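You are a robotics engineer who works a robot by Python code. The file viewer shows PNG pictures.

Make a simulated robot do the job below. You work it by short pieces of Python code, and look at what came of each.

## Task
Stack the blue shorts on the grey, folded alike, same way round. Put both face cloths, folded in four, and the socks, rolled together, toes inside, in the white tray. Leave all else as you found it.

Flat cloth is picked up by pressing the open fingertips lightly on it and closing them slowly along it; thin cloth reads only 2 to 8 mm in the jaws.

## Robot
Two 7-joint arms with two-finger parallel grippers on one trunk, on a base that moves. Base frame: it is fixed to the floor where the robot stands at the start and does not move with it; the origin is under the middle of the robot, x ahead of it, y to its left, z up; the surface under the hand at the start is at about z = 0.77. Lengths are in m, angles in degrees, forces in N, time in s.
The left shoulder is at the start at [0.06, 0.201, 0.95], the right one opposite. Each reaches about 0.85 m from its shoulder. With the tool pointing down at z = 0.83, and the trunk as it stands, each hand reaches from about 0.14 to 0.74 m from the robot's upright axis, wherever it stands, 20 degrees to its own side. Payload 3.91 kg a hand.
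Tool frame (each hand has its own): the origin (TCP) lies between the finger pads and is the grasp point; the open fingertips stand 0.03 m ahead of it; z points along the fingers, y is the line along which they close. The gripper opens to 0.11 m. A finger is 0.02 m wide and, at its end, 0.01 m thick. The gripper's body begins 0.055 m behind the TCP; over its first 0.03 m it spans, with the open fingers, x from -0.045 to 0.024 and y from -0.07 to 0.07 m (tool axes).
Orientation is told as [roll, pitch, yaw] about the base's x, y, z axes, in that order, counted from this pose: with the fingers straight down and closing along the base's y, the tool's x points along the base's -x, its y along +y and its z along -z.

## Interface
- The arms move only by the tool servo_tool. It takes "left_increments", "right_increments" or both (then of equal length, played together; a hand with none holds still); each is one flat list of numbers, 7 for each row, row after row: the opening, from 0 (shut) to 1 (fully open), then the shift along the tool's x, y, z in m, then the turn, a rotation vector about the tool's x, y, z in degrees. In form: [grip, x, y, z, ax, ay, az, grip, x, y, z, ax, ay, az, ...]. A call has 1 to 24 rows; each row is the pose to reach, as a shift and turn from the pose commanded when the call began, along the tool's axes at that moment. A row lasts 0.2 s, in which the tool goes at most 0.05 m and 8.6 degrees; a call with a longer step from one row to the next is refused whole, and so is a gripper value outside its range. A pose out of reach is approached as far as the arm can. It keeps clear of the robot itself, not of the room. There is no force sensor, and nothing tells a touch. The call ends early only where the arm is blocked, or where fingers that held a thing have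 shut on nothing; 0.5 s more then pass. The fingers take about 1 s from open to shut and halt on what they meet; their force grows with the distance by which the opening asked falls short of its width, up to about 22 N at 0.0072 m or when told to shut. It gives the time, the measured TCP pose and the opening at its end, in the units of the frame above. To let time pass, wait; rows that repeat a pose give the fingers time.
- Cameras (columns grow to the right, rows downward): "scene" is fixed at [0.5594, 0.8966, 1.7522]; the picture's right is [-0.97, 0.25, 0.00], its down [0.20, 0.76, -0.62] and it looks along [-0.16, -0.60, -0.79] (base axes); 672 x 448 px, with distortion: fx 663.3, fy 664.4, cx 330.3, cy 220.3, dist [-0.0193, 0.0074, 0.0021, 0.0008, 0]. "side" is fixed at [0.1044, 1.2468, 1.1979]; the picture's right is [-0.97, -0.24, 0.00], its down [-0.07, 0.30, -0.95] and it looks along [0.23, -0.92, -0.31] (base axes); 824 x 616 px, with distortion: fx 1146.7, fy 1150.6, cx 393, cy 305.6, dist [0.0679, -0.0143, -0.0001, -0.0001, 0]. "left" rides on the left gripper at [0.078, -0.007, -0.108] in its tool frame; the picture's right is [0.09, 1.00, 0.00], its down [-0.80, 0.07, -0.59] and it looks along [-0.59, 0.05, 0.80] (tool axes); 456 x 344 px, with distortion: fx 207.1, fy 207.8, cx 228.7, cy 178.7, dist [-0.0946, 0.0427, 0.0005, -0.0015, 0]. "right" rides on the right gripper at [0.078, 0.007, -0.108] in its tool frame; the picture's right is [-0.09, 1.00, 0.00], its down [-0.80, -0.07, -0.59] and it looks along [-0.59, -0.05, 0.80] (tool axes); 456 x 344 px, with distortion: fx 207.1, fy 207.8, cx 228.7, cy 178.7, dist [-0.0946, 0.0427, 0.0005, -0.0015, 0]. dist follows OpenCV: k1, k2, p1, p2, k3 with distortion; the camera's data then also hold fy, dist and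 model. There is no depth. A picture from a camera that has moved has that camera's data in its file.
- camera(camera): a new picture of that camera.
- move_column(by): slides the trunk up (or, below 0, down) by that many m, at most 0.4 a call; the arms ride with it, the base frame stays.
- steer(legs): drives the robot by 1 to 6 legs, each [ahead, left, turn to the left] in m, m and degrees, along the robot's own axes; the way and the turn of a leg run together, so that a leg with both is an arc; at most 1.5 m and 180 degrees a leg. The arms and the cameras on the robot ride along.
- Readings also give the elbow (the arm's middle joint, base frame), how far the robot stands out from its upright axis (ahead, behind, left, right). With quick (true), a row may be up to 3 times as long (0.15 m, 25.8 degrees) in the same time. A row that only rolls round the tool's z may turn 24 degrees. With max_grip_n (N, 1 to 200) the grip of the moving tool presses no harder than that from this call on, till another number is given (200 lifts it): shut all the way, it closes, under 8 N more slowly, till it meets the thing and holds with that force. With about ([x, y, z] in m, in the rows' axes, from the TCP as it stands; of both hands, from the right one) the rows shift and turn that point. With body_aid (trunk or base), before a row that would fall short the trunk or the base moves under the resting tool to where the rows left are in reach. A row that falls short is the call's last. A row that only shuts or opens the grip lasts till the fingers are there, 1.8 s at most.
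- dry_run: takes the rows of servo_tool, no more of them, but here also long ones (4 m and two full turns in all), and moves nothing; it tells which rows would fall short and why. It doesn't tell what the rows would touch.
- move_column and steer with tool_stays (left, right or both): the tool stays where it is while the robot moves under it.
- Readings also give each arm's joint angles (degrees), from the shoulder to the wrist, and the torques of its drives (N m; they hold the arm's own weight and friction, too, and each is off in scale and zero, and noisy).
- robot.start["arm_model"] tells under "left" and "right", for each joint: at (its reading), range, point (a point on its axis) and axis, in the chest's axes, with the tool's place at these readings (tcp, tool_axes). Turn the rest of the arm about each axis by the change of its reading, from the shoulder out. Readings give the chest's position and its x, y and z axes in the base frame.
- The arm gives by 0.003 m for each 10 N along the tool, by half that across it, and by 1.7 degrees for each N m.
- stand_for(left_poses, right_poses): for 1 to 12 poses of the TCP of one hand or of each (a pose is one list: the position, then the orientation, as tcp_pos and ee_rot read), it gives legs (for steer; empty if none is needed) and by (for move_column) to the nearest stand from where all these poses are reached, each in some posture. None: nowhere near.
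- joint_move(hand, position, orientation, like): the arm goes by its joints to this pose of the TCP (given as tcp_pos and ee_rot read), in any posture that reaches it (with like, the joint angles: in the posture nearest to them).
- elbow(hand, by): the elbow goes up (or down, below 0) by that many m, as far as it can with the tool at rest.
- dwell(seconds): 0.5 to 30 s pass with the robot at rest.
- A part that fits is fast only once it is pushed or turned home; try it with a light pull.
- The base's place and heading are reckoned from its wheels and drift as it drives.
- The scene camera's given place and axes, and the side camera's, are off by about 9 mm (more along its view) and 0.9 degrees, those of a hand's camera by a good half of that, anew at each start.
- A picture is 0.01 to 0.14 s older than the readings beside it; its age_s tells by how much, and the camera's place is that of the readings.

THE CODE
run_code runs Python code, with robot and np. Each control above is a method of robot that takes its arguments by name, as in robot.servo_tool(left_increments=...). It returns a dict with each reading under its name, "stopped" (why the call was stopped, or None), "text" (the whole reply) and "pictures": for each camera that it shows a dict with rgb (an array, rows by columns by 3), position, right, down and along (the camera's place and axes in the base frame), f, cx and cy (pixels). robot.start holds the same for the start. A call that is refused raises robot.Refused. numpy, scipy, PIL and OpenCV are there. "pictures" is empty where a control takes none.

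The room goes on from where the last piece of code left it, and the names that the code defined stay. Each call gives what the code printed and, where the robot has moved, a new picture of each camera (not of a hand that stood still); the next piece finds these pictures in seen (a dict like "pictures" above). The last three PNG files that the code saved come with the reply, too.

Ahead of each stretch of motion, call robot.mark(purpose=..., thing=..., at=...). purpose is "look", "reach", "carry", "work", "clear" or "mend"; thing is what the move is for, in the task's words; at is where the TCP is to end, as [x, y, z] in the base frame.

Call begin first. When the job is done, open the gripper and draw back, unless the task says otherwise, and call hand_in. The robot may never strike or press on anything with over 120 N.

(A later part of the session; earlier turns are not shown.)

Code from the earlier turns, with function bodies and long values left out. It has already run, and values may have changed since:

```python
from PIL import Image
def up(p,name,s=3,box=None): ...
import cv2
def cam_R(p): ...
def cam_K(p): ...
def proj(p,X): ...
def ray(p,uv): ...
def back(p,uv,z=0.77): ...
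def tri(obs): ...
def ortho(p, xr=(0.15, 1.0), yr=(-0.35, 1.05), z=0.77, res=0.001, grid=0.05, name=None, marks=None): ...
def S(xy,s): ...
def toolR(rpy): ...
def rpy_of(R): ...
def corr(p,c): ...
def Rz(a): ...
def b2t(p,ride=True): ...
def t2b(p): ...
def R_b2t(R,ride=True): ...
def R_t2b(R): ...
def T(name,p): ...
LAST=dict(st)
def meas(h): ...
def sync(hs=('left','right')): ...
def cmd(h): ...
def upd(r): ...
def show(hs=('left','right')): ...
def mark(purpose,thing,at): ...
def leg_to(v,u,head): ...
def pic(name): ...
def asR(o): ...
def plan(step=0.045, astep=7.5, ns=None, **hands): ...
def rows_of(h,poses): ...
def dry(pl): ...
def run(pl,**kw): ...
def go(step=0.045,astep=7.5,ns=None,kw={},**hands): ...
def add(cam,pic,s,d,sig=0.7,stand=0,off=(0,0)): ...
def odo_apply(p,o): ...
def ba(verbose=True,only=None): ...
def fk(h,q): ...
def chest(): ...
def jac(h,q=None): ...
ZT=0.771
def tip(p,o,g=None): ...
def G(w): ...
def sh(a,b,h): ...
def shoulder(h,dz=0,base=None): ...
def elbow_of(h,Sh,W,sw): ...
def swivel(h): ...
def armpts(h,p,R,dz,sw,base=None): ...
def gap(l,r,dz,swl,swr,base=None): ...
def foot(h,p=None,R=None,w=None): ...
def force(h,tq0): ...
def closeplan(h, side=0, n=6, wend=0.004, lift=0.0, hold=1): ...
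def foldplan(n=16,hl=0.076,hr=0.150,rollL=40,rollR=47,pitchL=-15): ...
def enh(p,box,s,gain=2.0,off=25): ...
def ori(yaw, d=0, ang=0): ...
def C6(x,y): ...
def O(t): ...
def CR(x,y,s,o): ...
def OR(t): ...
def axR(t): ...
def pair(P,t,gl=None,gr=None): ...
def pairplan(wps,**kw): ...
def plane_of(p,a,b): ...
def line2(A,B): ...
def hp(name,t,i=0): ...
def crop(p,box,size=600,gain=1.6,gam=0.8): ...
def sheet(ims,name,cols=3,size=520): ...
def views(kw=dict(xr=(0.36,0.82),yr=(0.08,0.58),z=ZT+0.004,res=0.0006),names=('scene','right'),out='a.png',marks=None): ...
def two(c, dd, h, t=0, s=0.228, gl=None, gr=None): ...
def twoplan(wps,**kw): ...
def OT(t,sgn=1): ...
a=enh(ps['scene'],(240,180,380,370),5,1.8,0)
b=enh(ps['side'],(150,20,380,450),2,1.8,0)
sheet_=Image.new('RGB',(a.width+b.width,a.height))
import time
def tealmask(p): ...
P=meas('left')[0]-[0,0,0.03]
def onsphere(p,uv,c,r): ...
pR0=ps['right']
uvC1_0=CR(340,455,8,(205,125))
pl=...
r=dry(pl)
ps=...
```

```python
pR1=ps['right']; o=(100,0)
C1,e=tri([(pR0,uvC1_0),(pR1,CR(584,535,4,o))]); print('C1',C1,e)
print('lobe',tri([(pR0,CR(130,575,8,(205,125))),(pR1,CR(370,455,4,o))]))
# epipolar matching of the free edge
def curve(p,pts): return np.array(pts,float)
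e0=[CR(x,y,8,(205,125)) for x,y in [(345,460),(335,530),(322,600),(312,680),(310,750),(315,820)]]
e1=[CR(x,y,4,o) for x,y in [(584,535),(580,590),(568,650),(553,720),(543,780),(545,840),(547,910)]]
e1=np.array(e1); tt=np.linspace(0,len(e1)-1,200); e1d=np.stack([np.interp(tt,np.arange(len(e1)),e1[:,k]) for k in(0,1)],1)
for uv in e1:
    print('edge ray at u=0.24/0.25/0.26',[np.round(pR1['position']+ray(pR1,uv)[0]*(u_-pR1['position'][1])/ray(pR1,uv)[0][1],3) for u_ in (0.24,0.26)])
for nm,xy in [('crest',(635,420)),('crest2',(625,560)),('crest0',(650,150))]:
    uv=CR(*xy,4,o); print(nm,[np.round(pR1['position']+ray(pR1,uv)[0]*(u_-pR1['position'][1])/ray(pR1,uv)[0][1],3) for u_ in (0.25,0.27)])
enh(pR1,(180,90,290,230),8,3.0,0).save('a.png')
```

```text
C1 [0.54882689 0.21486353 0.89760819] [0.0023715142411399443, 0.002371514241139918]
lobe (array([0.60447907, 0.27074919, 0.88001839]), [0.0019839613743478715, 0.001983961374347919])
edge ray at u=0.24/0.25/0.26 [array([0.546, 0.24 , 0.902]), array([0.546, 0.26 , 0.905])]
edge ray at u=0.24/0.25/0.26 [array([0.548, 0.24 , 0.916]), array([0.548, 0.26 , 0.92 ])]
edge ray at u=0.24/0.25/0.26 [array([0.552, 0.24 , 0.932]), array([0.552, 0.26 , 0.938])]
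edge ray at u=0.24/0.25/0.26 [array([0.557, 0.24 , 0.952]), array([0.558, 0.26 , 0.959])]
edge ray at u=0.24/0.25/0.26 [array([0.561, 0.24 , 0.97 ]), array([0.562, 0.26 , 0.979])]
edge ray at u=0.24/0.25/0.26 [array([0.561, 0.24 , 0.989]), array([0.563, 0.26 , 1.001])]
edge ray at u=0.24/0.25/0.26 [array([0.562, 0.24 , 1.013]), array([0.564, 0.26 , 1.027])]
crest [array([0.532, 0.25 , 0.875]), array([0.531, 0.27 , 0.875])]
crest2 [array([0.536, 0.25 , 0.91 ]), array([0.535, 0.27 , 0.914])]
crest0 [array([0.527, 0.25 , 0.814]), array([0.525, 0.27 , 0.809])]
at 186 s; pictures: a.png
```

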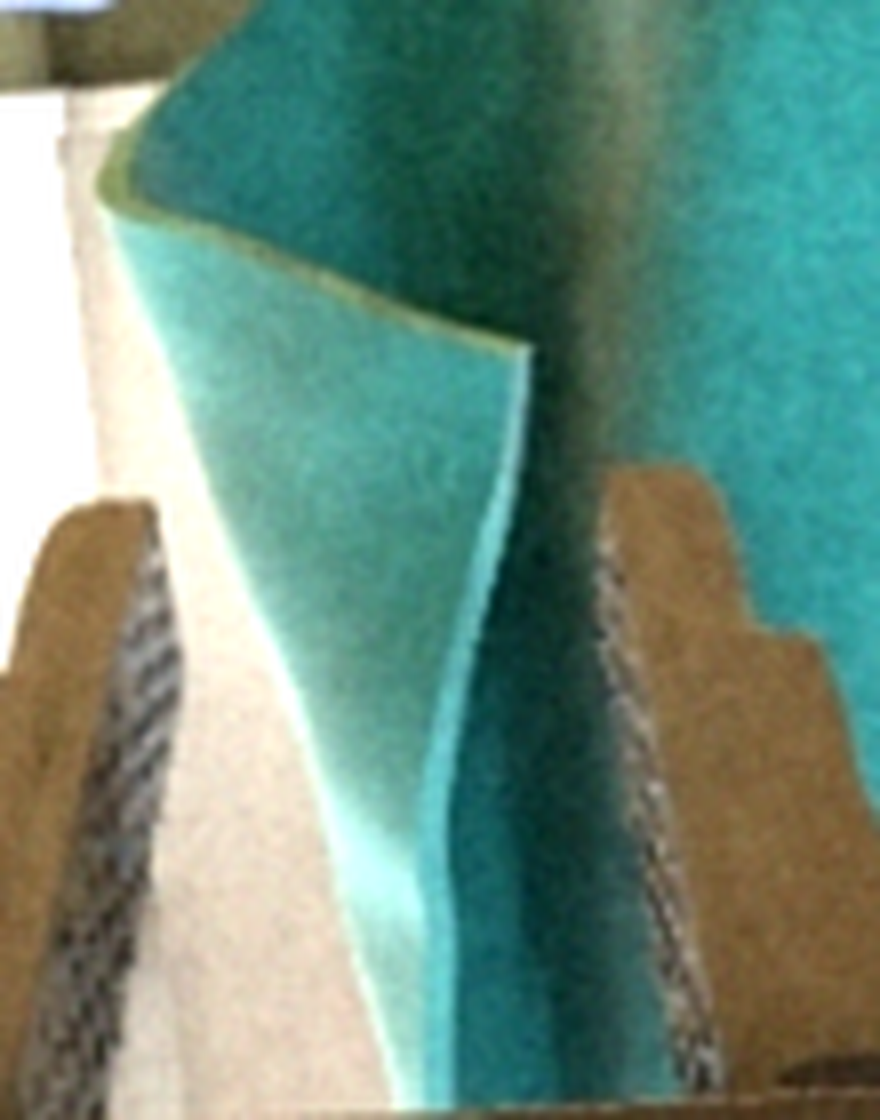

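```python
Rg=ori(60,60,75); tg=np.array([0.5672,0.2322,0.9087]); zt=Rg[:,2]
pl=plan(step=0.02,astep=7.5,right=[tip(tg-0.045*zt,Rg,G(0.032)),tip(tg,Rg,G(0.032))])
r=dry(pl); print(len(pl['right']),r['text'][:600])
if 'every row' in r['text']:
    mark('reach','teal face cloth, second corner',tg-0.03*zt)
    run(pl); show()
    ps={n:pic(n) for n in ('scene','side','left','right')}
    enh(ps['right'],(160,90,300,240),7,2.5,0).save('a.png')
    pR2=ps['right']; print([np.round(proj(pR2,np.array([q]))[0],1) for q in (C1,tg)])
```

```text
DRY n=7: every row is in reach
7 every row is in reach
left p [0.5195 0.2806 1.1519] rpy [ -0.2  -0.3 -45. ] w 0.0046 err mm [-0.5  0.6  0.9] q [-92.2, 13.5, -79.6, 104.7, -6.1, 77.1, -30.8] tq [-1.88, 0.53, 1.28, -7.03, 0.16, 0.09, 0.16] elb [0.222 0.357 1.426]
right p [0.5526 0.2077 0.9166] rpy [  0.1 -75.1  60.1] w 0.0322 err mm [-0.2  0.6  0.1] q [44.8, 104.3, 60.0, 128.1, 5.7, -37.1, -123.8] tq [-3.04, -8.75, 6.0, 3.86, -0.41, 0.75, 0.0] elb [ 0.455 -0.274  0.933]
t 188.3 stopped None base [0.162 0.122] -0.1 chest z 1.0899 out [0.43, 0.29, 0.3, 0.46]
[array([237. , 154.8]), array([228.1, 161.5])]
at 188 s; pictures: scene, right, side, a.png
```

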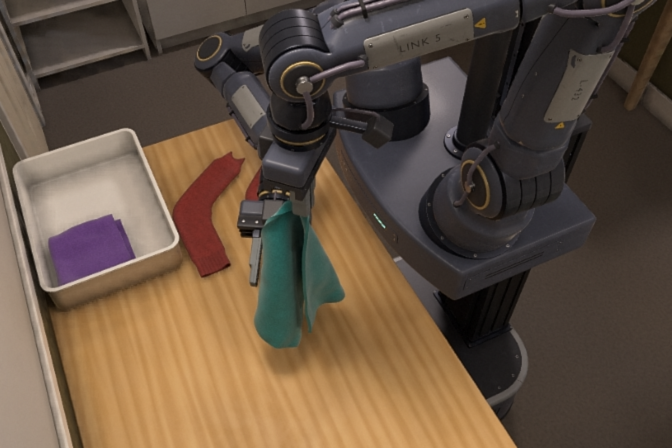

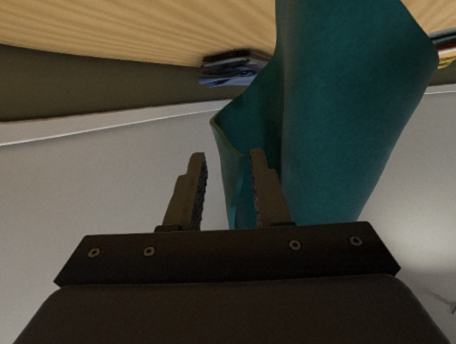

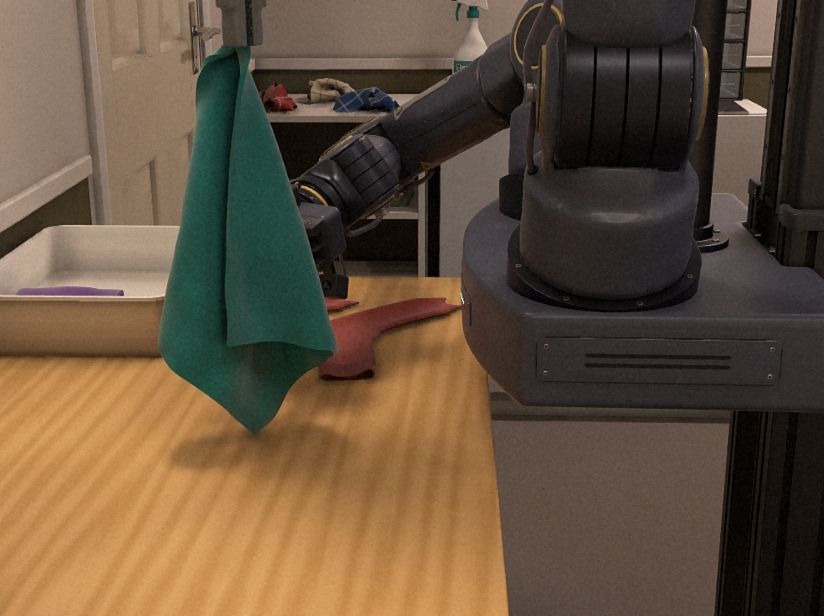

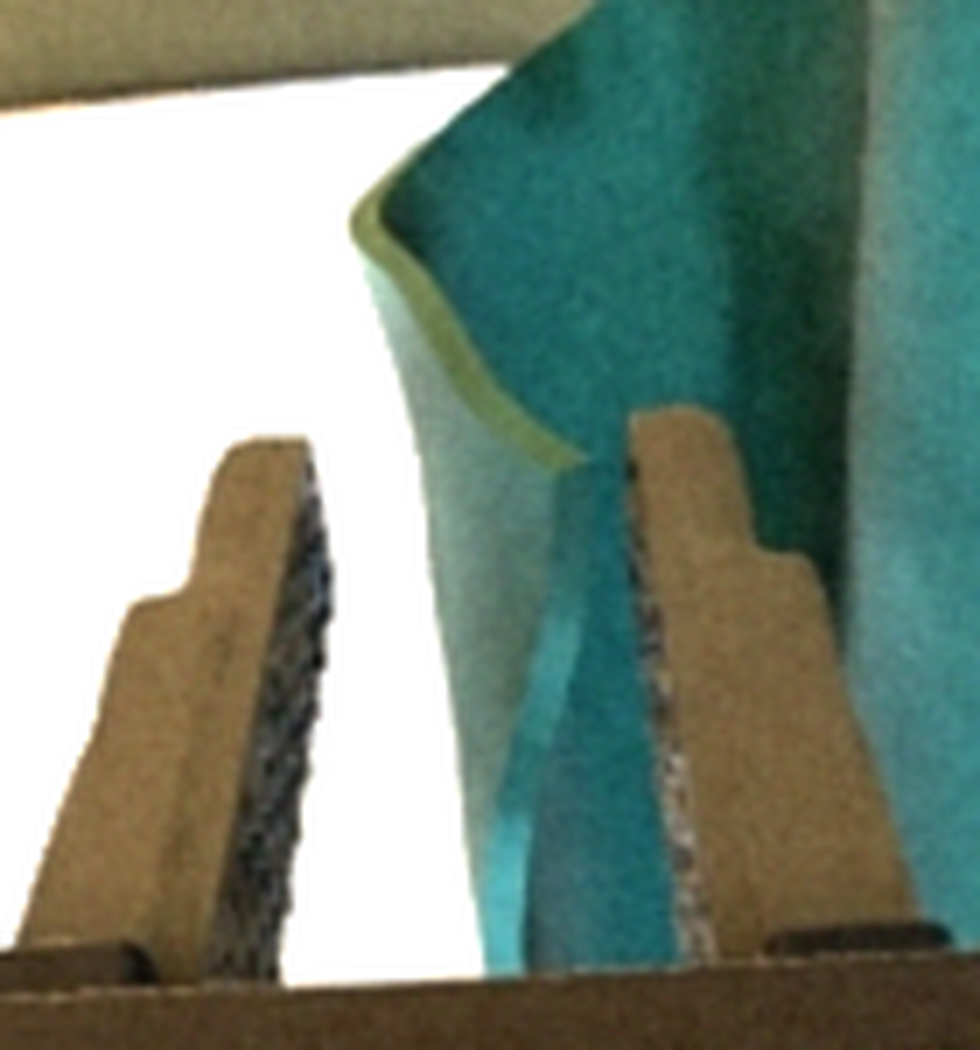

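```python
uv2=CR(570,466,7,(160,90)); uv1=CR(524,350,8,(180,90))
p_,R_=meas('right')
for obs in ([(pR1,uv1),(pR2,uv2)],[(pR0,uvC1_0),(pR2,uv2)],[(pR0,uvC1_0),(pR1,uv1),(pR2,uv2)]):
    X,e=tri(obs); print(np.round(X,4),np.round(e,4),'tool',np.round(R_.T@(X-p_),4),'r',np.linalg.norm(X-P))
```

```text
[0.5468 0.2162 0.8982] [0.0005 0.0005] tool [0.0167 0.0092 0.0091] r 0.23438297431351685
[0.5493 0.2164 0.898 ] [0.0023 0.0023] tool [0.0164 0.0072 0.0105] r 0.2347451502821624
[0.5484 0.216  0.8979] [0.003  0.0014 0.0018] tool [0.0168 0.0077 0.0097] r 0.23489026053704798
at 188 s; pictures: none, as the robot has not moved
```

```python
p_,R_=cmd('right')
mark('reach','teal face cloth, second corner',p_)
run({'right':[(p_+R_[:,1]*0.003*k/3,R_,G(0.032)*(1-k/3)) for k in (1,2,3)]+[(p_+R_[:,1]*0.003,R_,0.0)]},max_grip_n=10); show()
if 0.0015<LAST['right_gripper_width' if 'right_gripper_width' in LAST else [k for k in LAST if k.startswith('right') and ('width' in k or 'open' in k)][0]]<0.009:
    Lf,Rf=two((0.58,0.31),-90,0.275)
    pl=plan(step=0.03,astep=7.5,left=[tip((0.535,0.33,1.125),ori(-60)),tip((0.555,0.38,1.10),ori(-75)),Lf],
        right=[tip((0.575,0.215,0.945),ori(72,72,52)),tip((0.577,0.195,0.99),ori(82,82,27)),Rf])
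    r=dry(pl); print(len(pl['right']),r['text'][:600])
    if 'every row' in r['text']:
        mark('work','teal face cloth',(0.58,0.31,ZT+0.305))
        run(pl); show()
```

```text
left p [0.5196 0.2806 1.1519] rpy [ -0.2  -0.2 -45. ] w 0.0046 err mm [-0.4  0.6  0.9] q [-92.2, 13.5, -79.6, 104.7, -6.1, 77.2, -30.8] tq [-2.12, 0.58, 1.35, -6.95, 0.14, 0.14, 0.24] elb [0.222 0.357 1.426]
right p [0.5495 0.2096 0.9162] rpy [  0.7 -75.   59.4] w 0.0088 err mm [-0.6  1.  -0.3] q [44.6, 104.7, 59.9, 128.4, 5.5, -37.9, -123.6] tq [-4.33, -9.11, 5.7, 3.46, -0.44, 0.79, 0.02] elb [ 0.456 -0.272  0.931]
t 189.7 stopped None base [0.162 0.122] -0.1 chest z 1.0899 out [0.41, 0.29, 0.3, 0.45]
DRY n=12: every row is in reach
12 every row is in reach
left p [0.5796 0.4245 1.0761] rpy [  0.1   0.  -89.9] w 0.0046 err mm [-0.4  0.5  0.1] q [-44.7, 19.2, -62.4, 100.9, -2.6, 64.2, -104.2] tq [-2.49, -3.64, 0.77, -6.83, 0.18, 0.18, 0.16] elb [0.304 0.354 1.417]
right p [0.5799 0.197  1.0755] rpy [-0.1  0.  90. ] w 0.0035 err mm [-0.1  1.  -0.5] q [-58.1, 43.3, -23.9, 82.1, 0.5, 69.7, -52.0] tq [-3.27, -12.46, 0.6, -6.11, -0.02, 0.14, -0.05] elb [0.347 0.016 1.389]
t 193.9 stopped None base [0.162 0.122] -0.1 chest z 1.09 out [0.47, 0.29, 0.41, 0.3]
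at 194 s; pictures: scene, right, left, side
```

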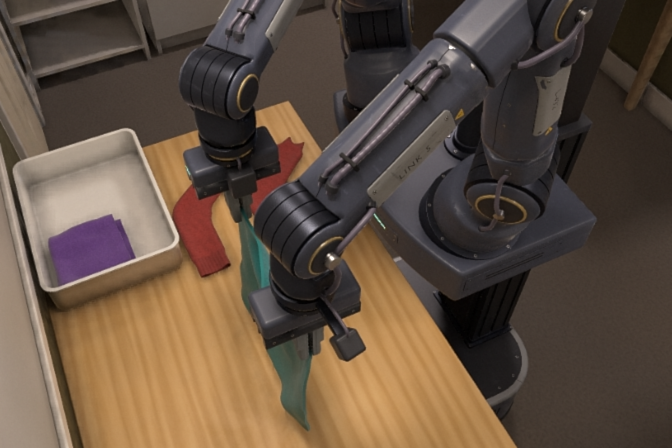

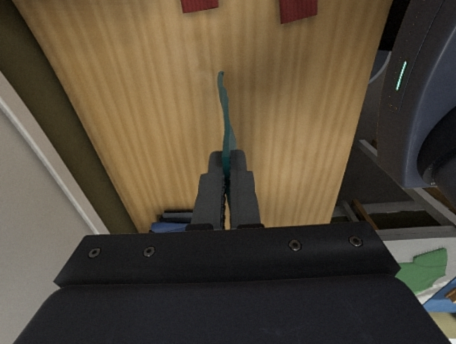

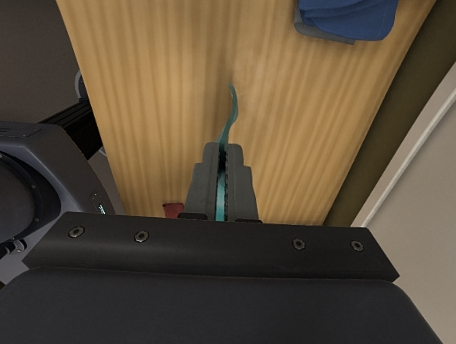

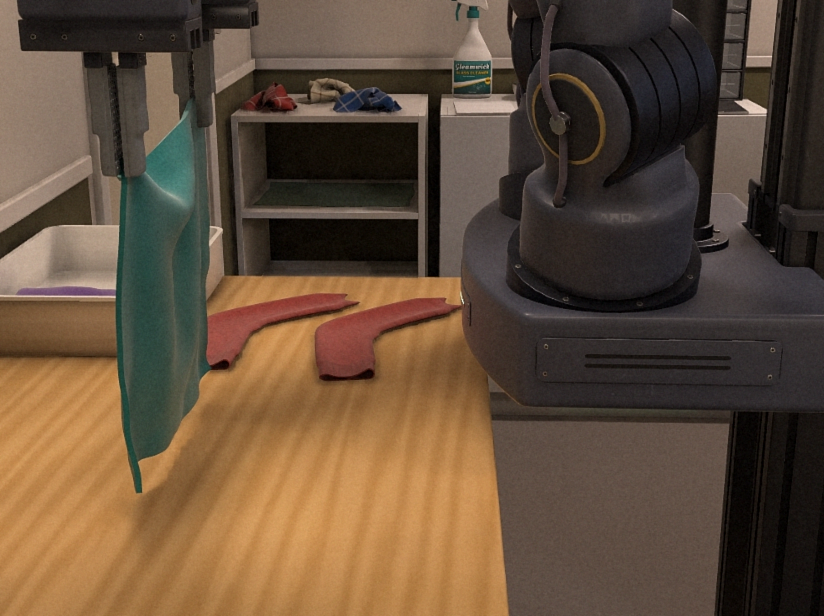

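```python
ps={n:pic(n) for n in ('scene','side','left','right')}
a=enh(ps['side'],(90,80,240,510),2,1.8,0); b=enh(ps['scene'],(220,190,340,440),3,1.8,0); c=enh(ps['left'],(205,70,255,170),8,2,0); d=enh(ps['right'],(200,60,250,170),8,2,0)
sh=Image.new('RGB',(a.width+b.width+c.width+d.width,880)); x=0
for im in (a,b,c,d): sh.paste(im,(x,0)); print(x); x+=im.width
sh.save('a.png')
```

```text
0
300
660
1060
at 197 s; pictures: a.png
```

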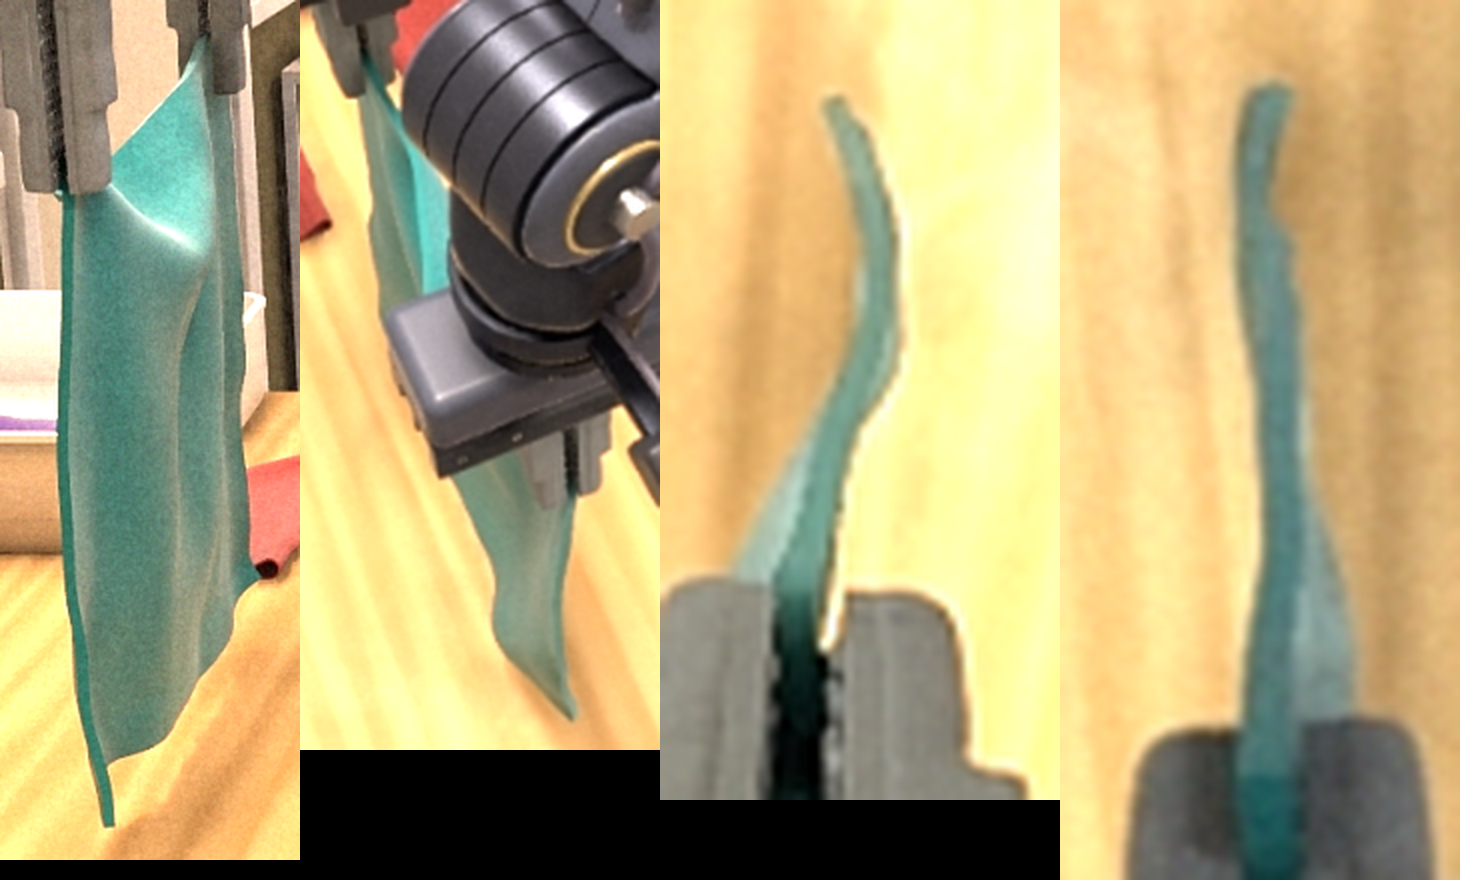

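```python
BL=tri([(ps['side'],CR(110,826,2,(90,80))),(ps['scene'],CR(573-300,720,3,(220,190))),(ps['left'],CR(832-660,98,8,(205,70)))]); print(BL, ZT+0.275-BL[0][2])
BR=tri([(ps['side'],CR(259,578,2,(90,80))),(ps['right'],CR(1270-1060,85,8,(200,60)))]); print(BR, ZT+0.275-BR[0][2])
```

```text
(array([0.58354969, 0.42700874, 0.80100768]), [0.0007827491544998254, 0.002465492209143324, 0.003159700658767406]) 0.24499232464734821
(array([0.58287118, 0.16573869, 0.80311455]), [0.0016661953329973694, 0.0016661953329974034]) 0.2428854511201486
at 197 s; pictures: none, as the robot has not moved
```

```python
HT=0.244; uc=0.31; s=0.232
W=[((0.545,uc),-90,HT+.012,0,s),((0.555,uc),-90,HT-.006,-3,s),((0.60,uc),-90,HT-.022,-6,s),((0.655,uc-0.002),-90,HT-.055,-6,s),((0.695,uc-0.006),-90,0.135,0,s)]
pl=twoplan(W,step=0.018,astep=5,ns=[4,2,0,0,0])
r=dry(pl); print(len(pl['right']),r['text'][:600])
if 'every row' in r['text']:
    mark('work','teal face cloth, first fold',(0.695,uc,ZT+0.165))
    run(pl); show()
    ps=views(dict(xr=(0.45,0.80),yr=(0.10,0.50),z=ZT+0.003,res=0.0007),names=('scene','left','right'))
```

```text
DRY n=17: every row is in reach
17 every row is in reach
left p [0.6947 0.4203 0.9362] rpy [  0.1   0.  -89.8] w 0.0043 err mm [-0.3  0.3  0.2] q [-19.1, 48.2, -46.7, 85.0, 17.1, 52.8, -114.0] tq [-5.74, -13.19, -1.48, -5.84, 0.06, -0.06, 0.17] elb [0.463 0.317 1.331]
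right p [0.6948 0.1889 0.9355] rpy [-0.1 -0.2 89.9] w 0.0035 err mm [-0.2  0.9 -0.5] q [-42.5, 65.2, -23.1, 66.7, 4.2, 60.3, -62.1] tq [-5.4, -17.59, 0.1, -5.65, -0.1, -0.01, -0.02] elb [0.451 0.061 1.295]
t 200.9 stopped None base [0.162 0.122] -0.1 chest z 1.0906 out [0.59, 0.29, 0.41, 0.3]
at 201 s; pictures: scene, right, left, side, a.png
```

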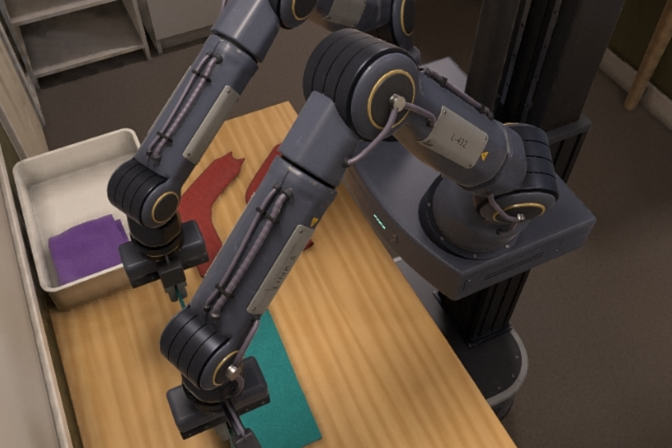

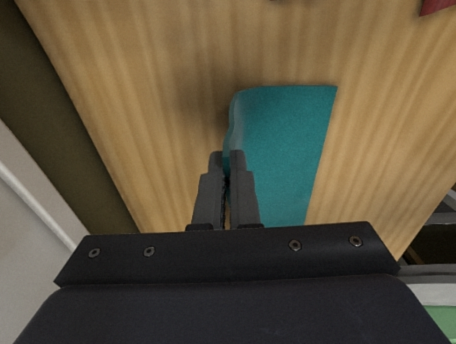

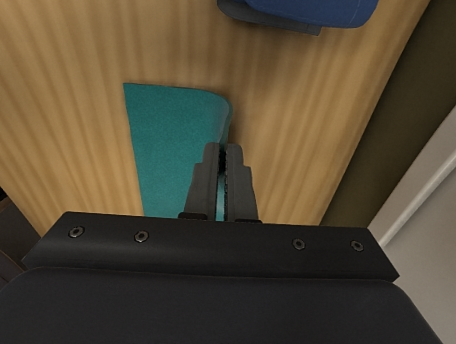

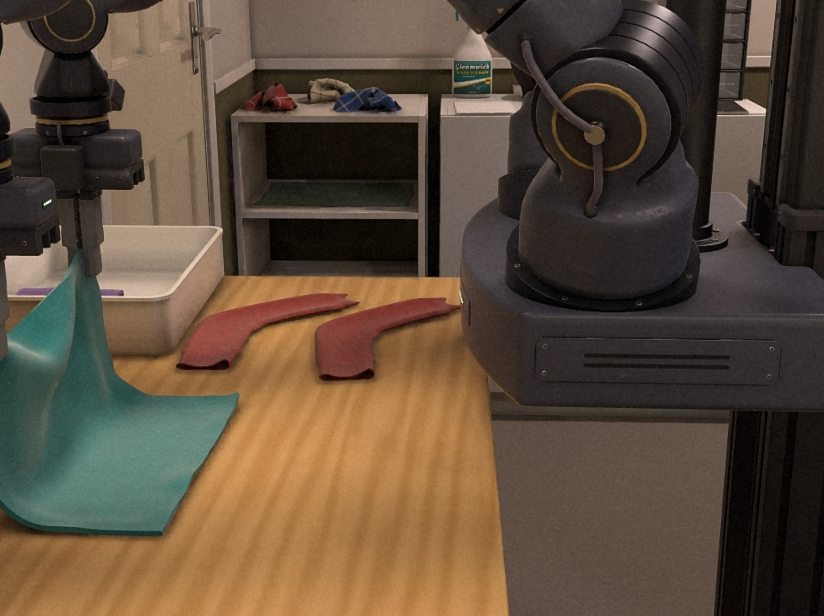

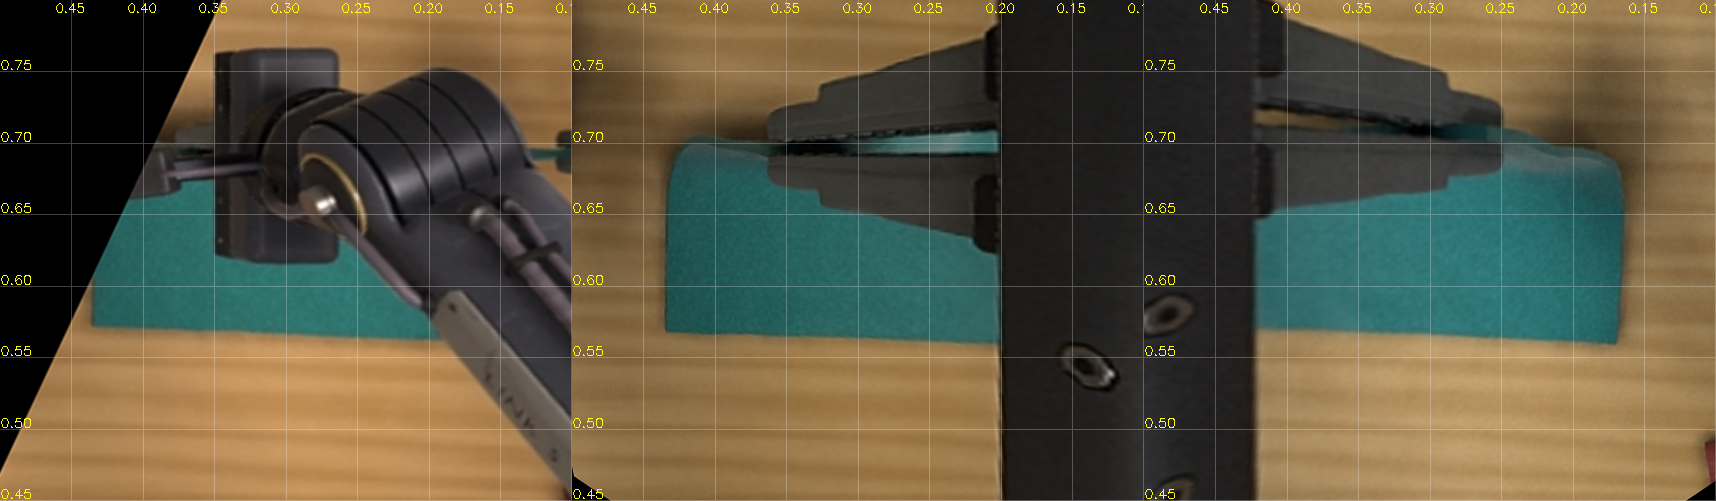

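```python
vb=0.565; ub=0.3025; dd=-92.2; s=0.233
nn=np.array([np.cos(np.radians(dd+90)),np.sin(np.radians(dd+90))])
def cc(a): return np.array([vb,ub])+nn*a
W=[(cc(.129),-91,.108,7,s),(cc(.103),dd,.075,18,s),(cc(.063),dd,.044,30,s),(cc(.029),dd,.021,38,s)]
pl=twoplan(W,step=0.018,astep=5)
r=dry(pl); print(len(pl['right']),r['text'][:600])
if 'every row' in r['text']:
    mark('work','teal face cloth, first fold',(vb+0.01,ub,ZT+0.045))
    run(pl); show()
    ps=views(dict(xr=(0.45,0.80),yr=(0.10,0.50),z=ZT+0.005,res=0.0007),names=('scene','left','right'))
    a=enh(ps['left'],(150,110,330,230),4,1.8,0); b=enh(ps['right'],(130,110,310,230),4,1.8,0)
    Image.fromarray(np.hstack([np.array(a),np.array(b)])).save('b.png')
```

```text
DRY n=12: every row is in reach
12 every row is in reach
left p [0.5798 0.4188 0.8163] rpy [ 37.9  -0.3 -92.3] w 0.0042 err mm [-0.1  0.3  0.7] q [42.6, 45.1, 12.8, 130.3, -1.5, -35.2, -134.3] tq [-3.72, -12.39, 2.71, -0.58, -0.12, -0.33, 0.19] elb [0.402 0.552 1.259]
right p [0.571  0.1862 0.8159] rpy [-38.1  -0.1  88. ] w 0.0035 err mm [-0.1  0.5  0.3] q [-83.2, 85.1, -41.1, 111.1, 11.9, -5.5, -31.4] tq [-1.63, -14.38, -2.82, -1.53, 0.05, -0.17, -0.09] elb [0.265 0.22  1.232]
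t 204.4 stopped None base [0.162 0.122] -0.1 chest z 1.0901 out [0.44, 0.29, 0.52, 0.29]
at 204 s; pictures: scene, right, left, side, a.png, b.png
```

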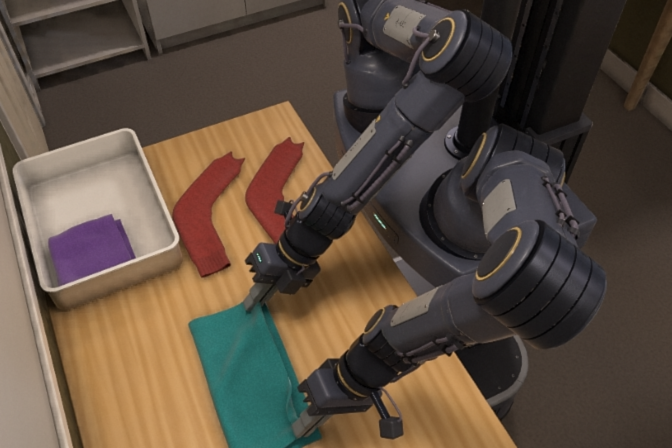

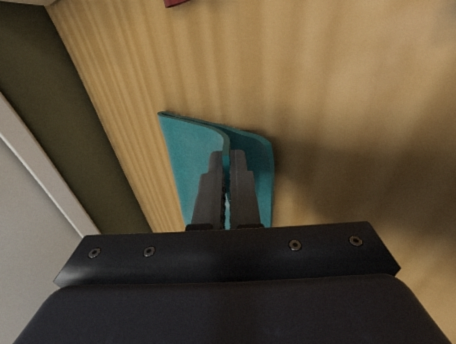

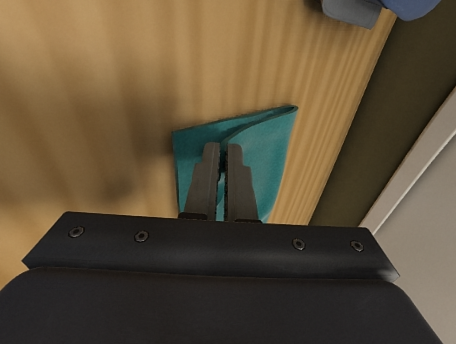

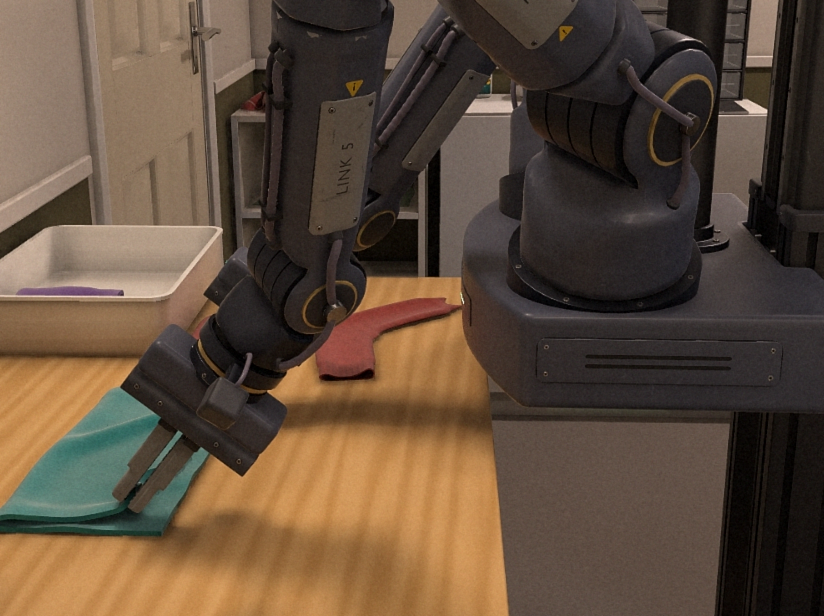

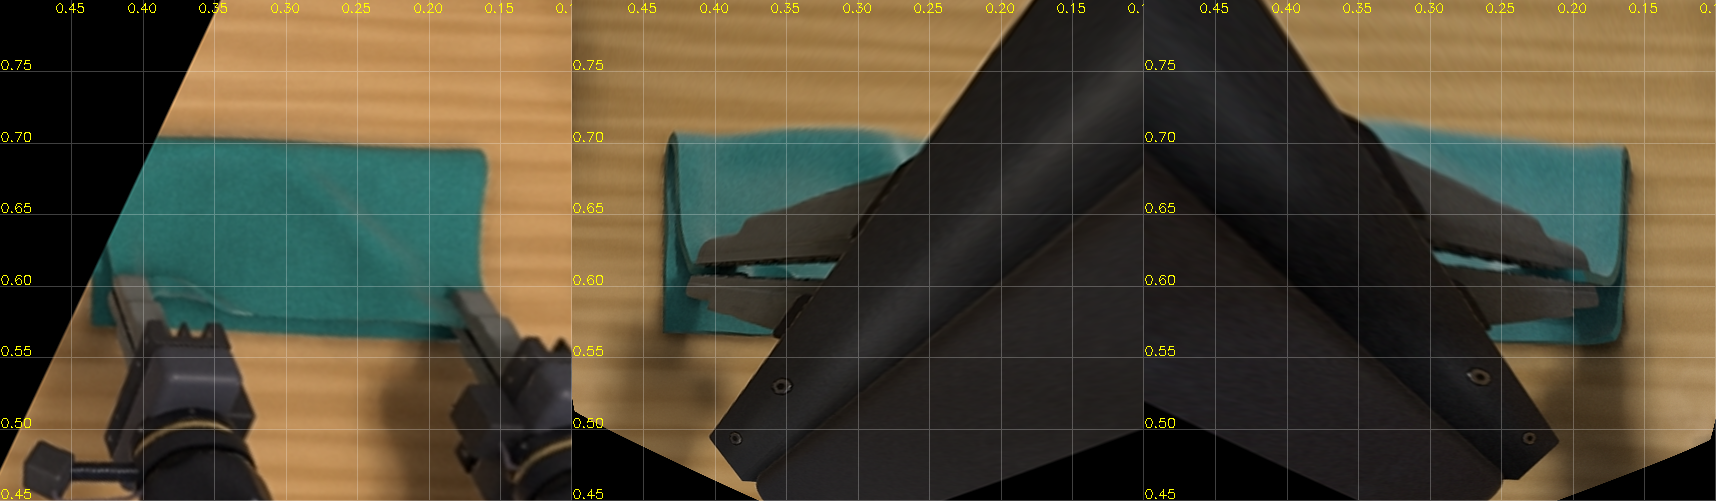

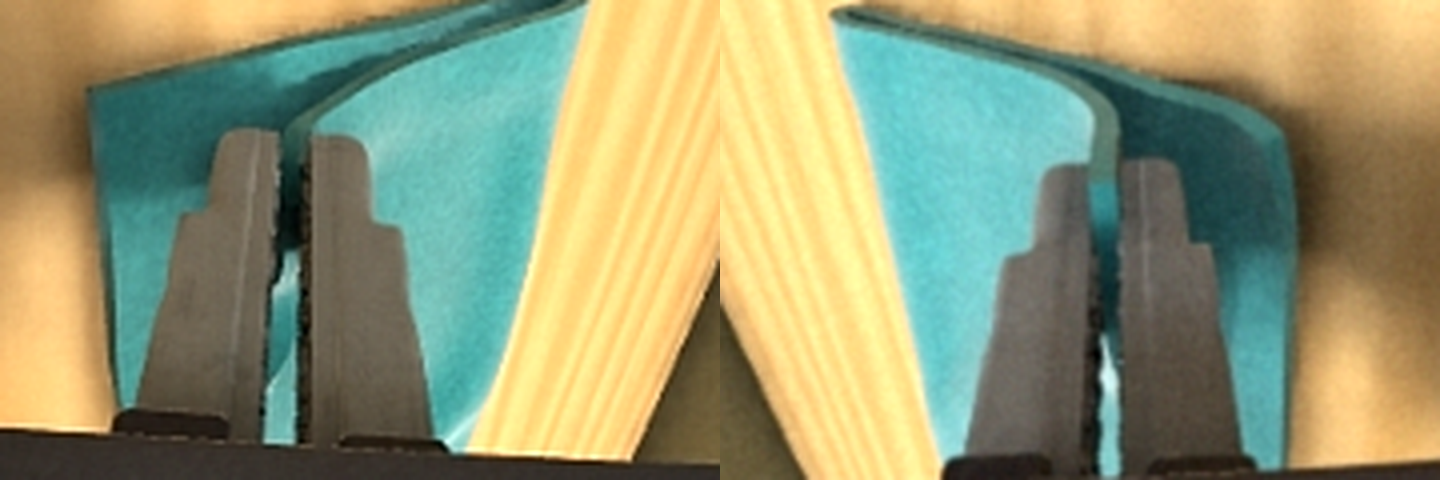

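```python
go_=twoplan([(cc(.0205),dd,.020,38,s+0.002)],ns=[2])
mark('work','teal face cloth, first fold',(vb,ub,ZT+0.045)); run(go_)
g=G(0.022); o_=-0.008; s2=s+0.002
W=[(cc(.028+o_),dd,.022,35,s2,g,g),(cc(.016+o_),dd,.016,22,s2,g,g),(cc(-.003+o_),dd,.011,7,s2,g,g),(cc(-.028+o_),dd,.0105,0,s2,g,g),(cc(-.04+o_),dd,.04,0,s2,g,g)]
pl=twoplan(W,step=0.014,astep=6,ns=[3,0,0,0,0])
r=dry(pl); print(len(pl['right']),r['text'][:600])
if 'every row' in r['text']:
    mark('clear','teal face cloth',(vb-0.048,ub,ZT+0.07))
    run(pl); show()
    ps=views(dict(xr=(0.45,0.80),yr=(0.10,0.50),z=ZT+0.007,res=0.0007),names=('scene','left','right'))
    enh(ps['side'],(0,360,280,560),4,1.8,0).save('b.png')
```

```text
DRY n=14: every row is in reach
14 every row is in reach
left p [0.521  0.4221 0.8411] rpy [  0.2  -0.4 -92.3] w 0.0222 err mm [-0.5  0.3  0.1] q [-13.8, 42.6, -43.1, 122.4, 29.4, 18.7, -138.7] tq [-4.23, -9.41, -0.51, -2.85, 0.03, 0.13, 0.3] elb [0.447 0.351 1.343]
right p [0.5118 0.1874 0.8407] rpy [-0.3  0.1 88. ] w 0.0225 err mm [-0.7  0.4 -0.3] q [-54.9, 62.4, -18.2, 105.0, 3.4, 28.0, -47.2] tq [-3.28, -13.64, 0.18, -3.4, -0.07, 0.27, -0.07] elb [0.397 0.091 1.322]
t 208.5 stopped None base [0.162 0.122] -0.1 chest z 1.0902 out [0.41, 0.29, 0.41, 0.3]
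Traceback (most recent call last):
  File "code80", line 11, in <module>
    enh(ps['side'],(0,360,280,560),4,1.8,0).save('b.png')
        ~~^^^^^^^^
KeyError: 'side'
at 208 s; pictures: scene, right, left, side, a.png
```

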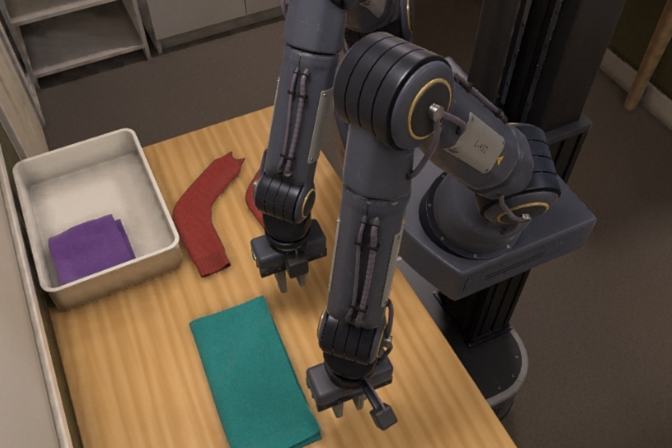

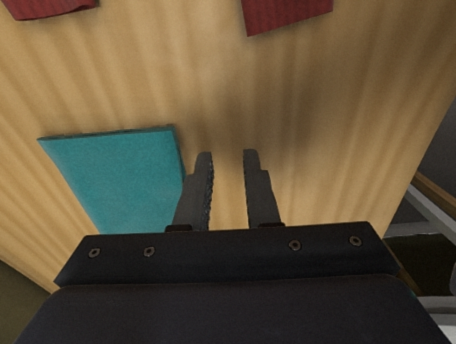

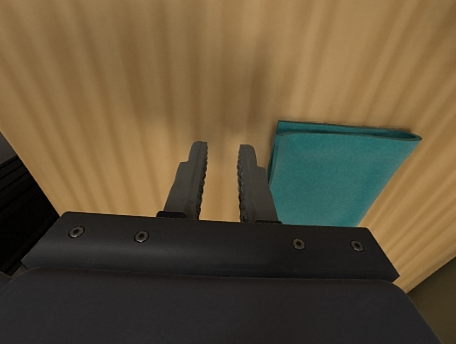

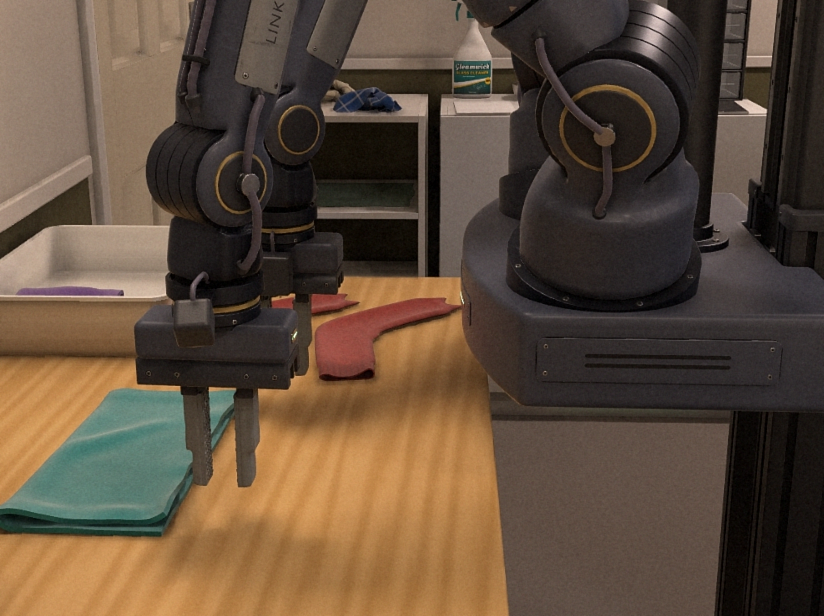

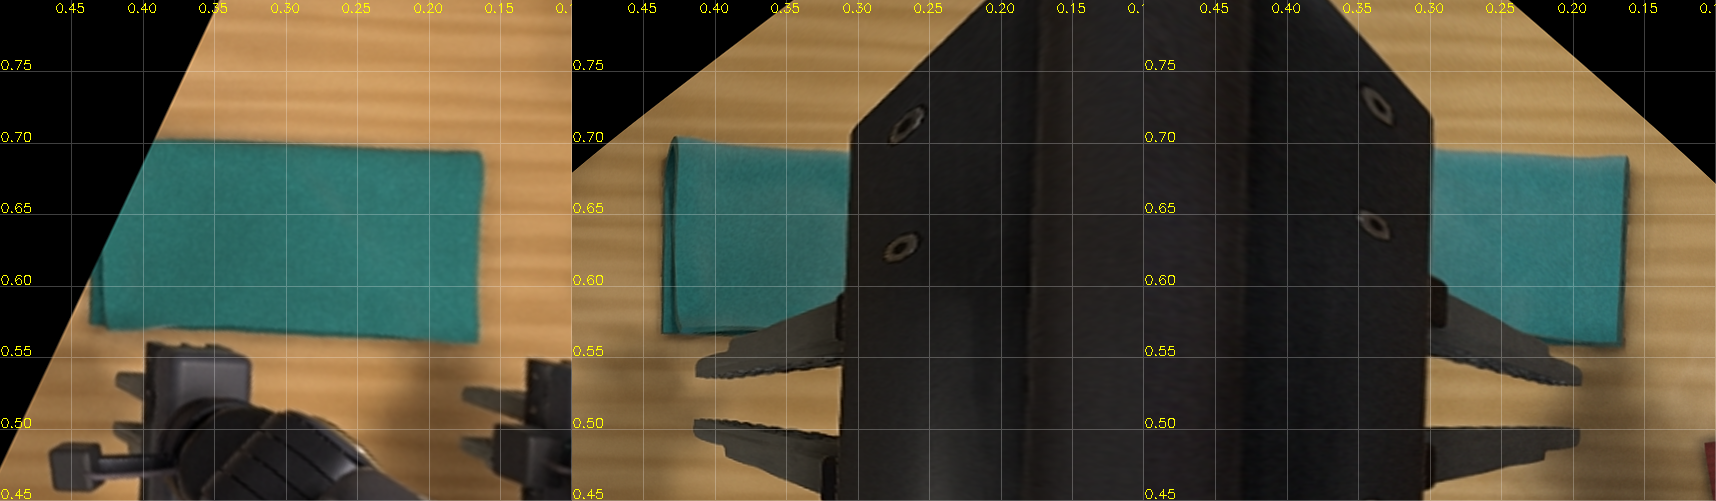

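```python
c=np.array([0.632,0.298]); yw=-2
pl=plan(step=0.035,astep=7.5,ns=[0,0,3],
  right=[tip((0.56,0.23,ZT+0.06),ori(50),G(0.04)),tip((c[0],c[1],ZT+0.03),ori(yw),G(0.06)),tip((c[0],c[1],ZT+0.003),ori(yw),G(0.06))],
  left=[tip((0.50,0.48,ZT+0.10),ori(-70),G(0.03)),tip((0.49,0.50,ZT+0.14),ori(-45),G(0.04)),tip((0.49,0.50,ZT+0.14),ori(-45),G(0.04))])
r=dry(pl); print(len(pl['right']),r['text'][:600])
if 'every row' in r['text']:
    mark('reach','teal face cloth, middle',(c[0],c[1],ZT+0.033))
    run(pl); show()
    run({'right':closeplan('right',0,n=8,hold=2)},max_grip_n=12); show()
```

```text
DRY n=16: every row is in reach
16 every row is in reach
left p [0.4897 0.5003 0.941 ] rpy [  0.1  -0.1 -45.1] w 0.0412 err mm [-0.3  0.3 -0. ] q [-30.1, 33.7, -77.0, 120.4, 28.3, 39.8, -105.4] tq [-2.81, -5.13, -1.36, -4.29, 0.16, 0.16, 0.21] elb [0.388 0.326 1.386]
right p [0.6319 0.2992 0.8068] rpy [ 0.   0.1 -2.1] w 0.0605 err mm [-0.1  1.2  2.8] q [-57.9, 89.0, -38.0, 59.7, 32.0, 54.6, 29.2] tq [-3.03, -16.24, -1.34, -4.69, 0.04, -0.26, 0.0] elb [0.404 0.181 1.193]
t 212.1 stopped None base [0.162 0.122] -0.1 chest z 1.0897 out [0.52, 0.29, 0.46, 0.3]
left p [0.4898 0.5003 0.941 ] rpy [  0.1  -0.2 -45.1] w 0.0412 err mm [-0.2  0.3 -0. ] q [-30.2, 33.7, -77.1, 120.4, 28.3, 39.8, -105.4] tq [-3.04, -5.82, -1.4, -4.28, 0.1, 0.08, 0.24] elb [0.388 0.326 1.386]
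right p [0.6324 0.2997 0.8067] rpy [ 0.1 -0.3 -2. ] w 0.009 err mm [0.4 1.7 2.7] q [-58.0, 89.0, -37.9, 60.0, 31.9, 54.1, 29.3] tq [-3.71, -15.38, -0.82, -3.63, 0.14, 0.16, -0.02] elb [0.403 0.183 1.194]
t 217.3 stopped None base [0.162 0.122] -0.1 chest z 1.0896 out [0.52, 0.29, 0.46, 0.3]
at 217 s; pictures: scene, right, left, side
```

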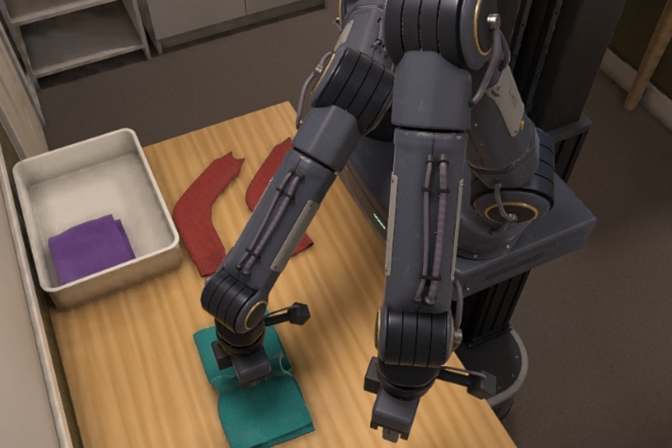

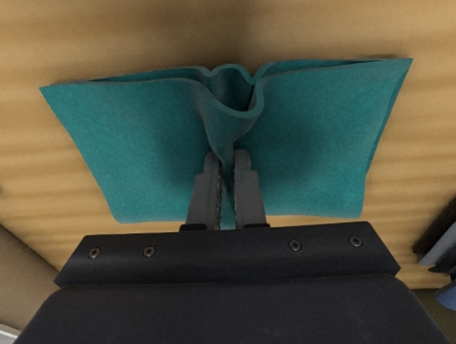

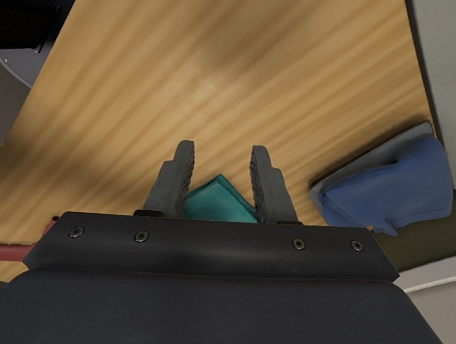

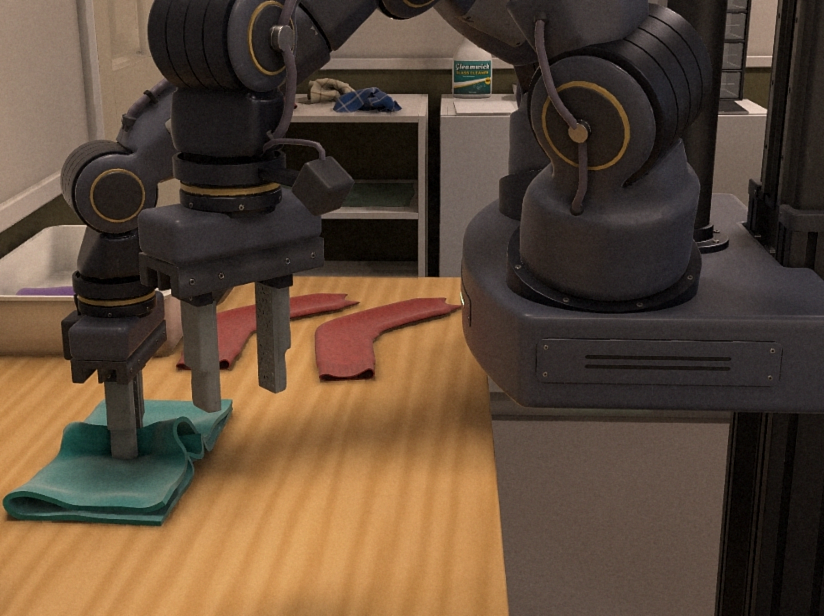

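```python
enh(pic('right'),(170,50,300,180),6,2.2,0).save('a.png')
p_,R_=cmd('right'); t0=p_+0.03*R_[:,2]
mark('work','teal face cloth, second fold',(t0[0],t0[1],ZT+0.10))
go(step=0.015,right=[tip((t0[0],t0[1],ZT+0.06),R_)]); show()
enh(pic('side'),(0,330,280,560),4,1.8,0).save('b.png')
```

```text
left p [0.4899 0.5004 0.941 ] rpy [  0.1  -0.1 -45.1] w 0.0412 err mm [-0.1  0.4 -0. ] q [-30.3, 33.7, -77.1, 120.5, 28.3, 39.8, -105.3] tq [-3.27, -5.54, -1.31, -4.36, 0.08, 0.03, 0.28] elb [0.387 0.325 1.386]
right p [0.6319 0.2988 0.8607] rpy [ 0.  -0.2 -1.9] w 0.0087 err mm [-0.1  0.8 -0.3] q [-59.9, 82.9, -38.8, 62.0, 29.9, 58.5, 29.7] tq [-3.82, -18.13, -1.8, -4.91, 0.03, 0.03, -0.11] elb [0.393 0.173 1.229]
t 218.7 stopped None base [0.162 0.122] -0.1 chest z 1.0896 out [0.52, 0.29, 0.46, 0.3]
at 219 s; pictures: scene, right, side, a.png, b.png
```

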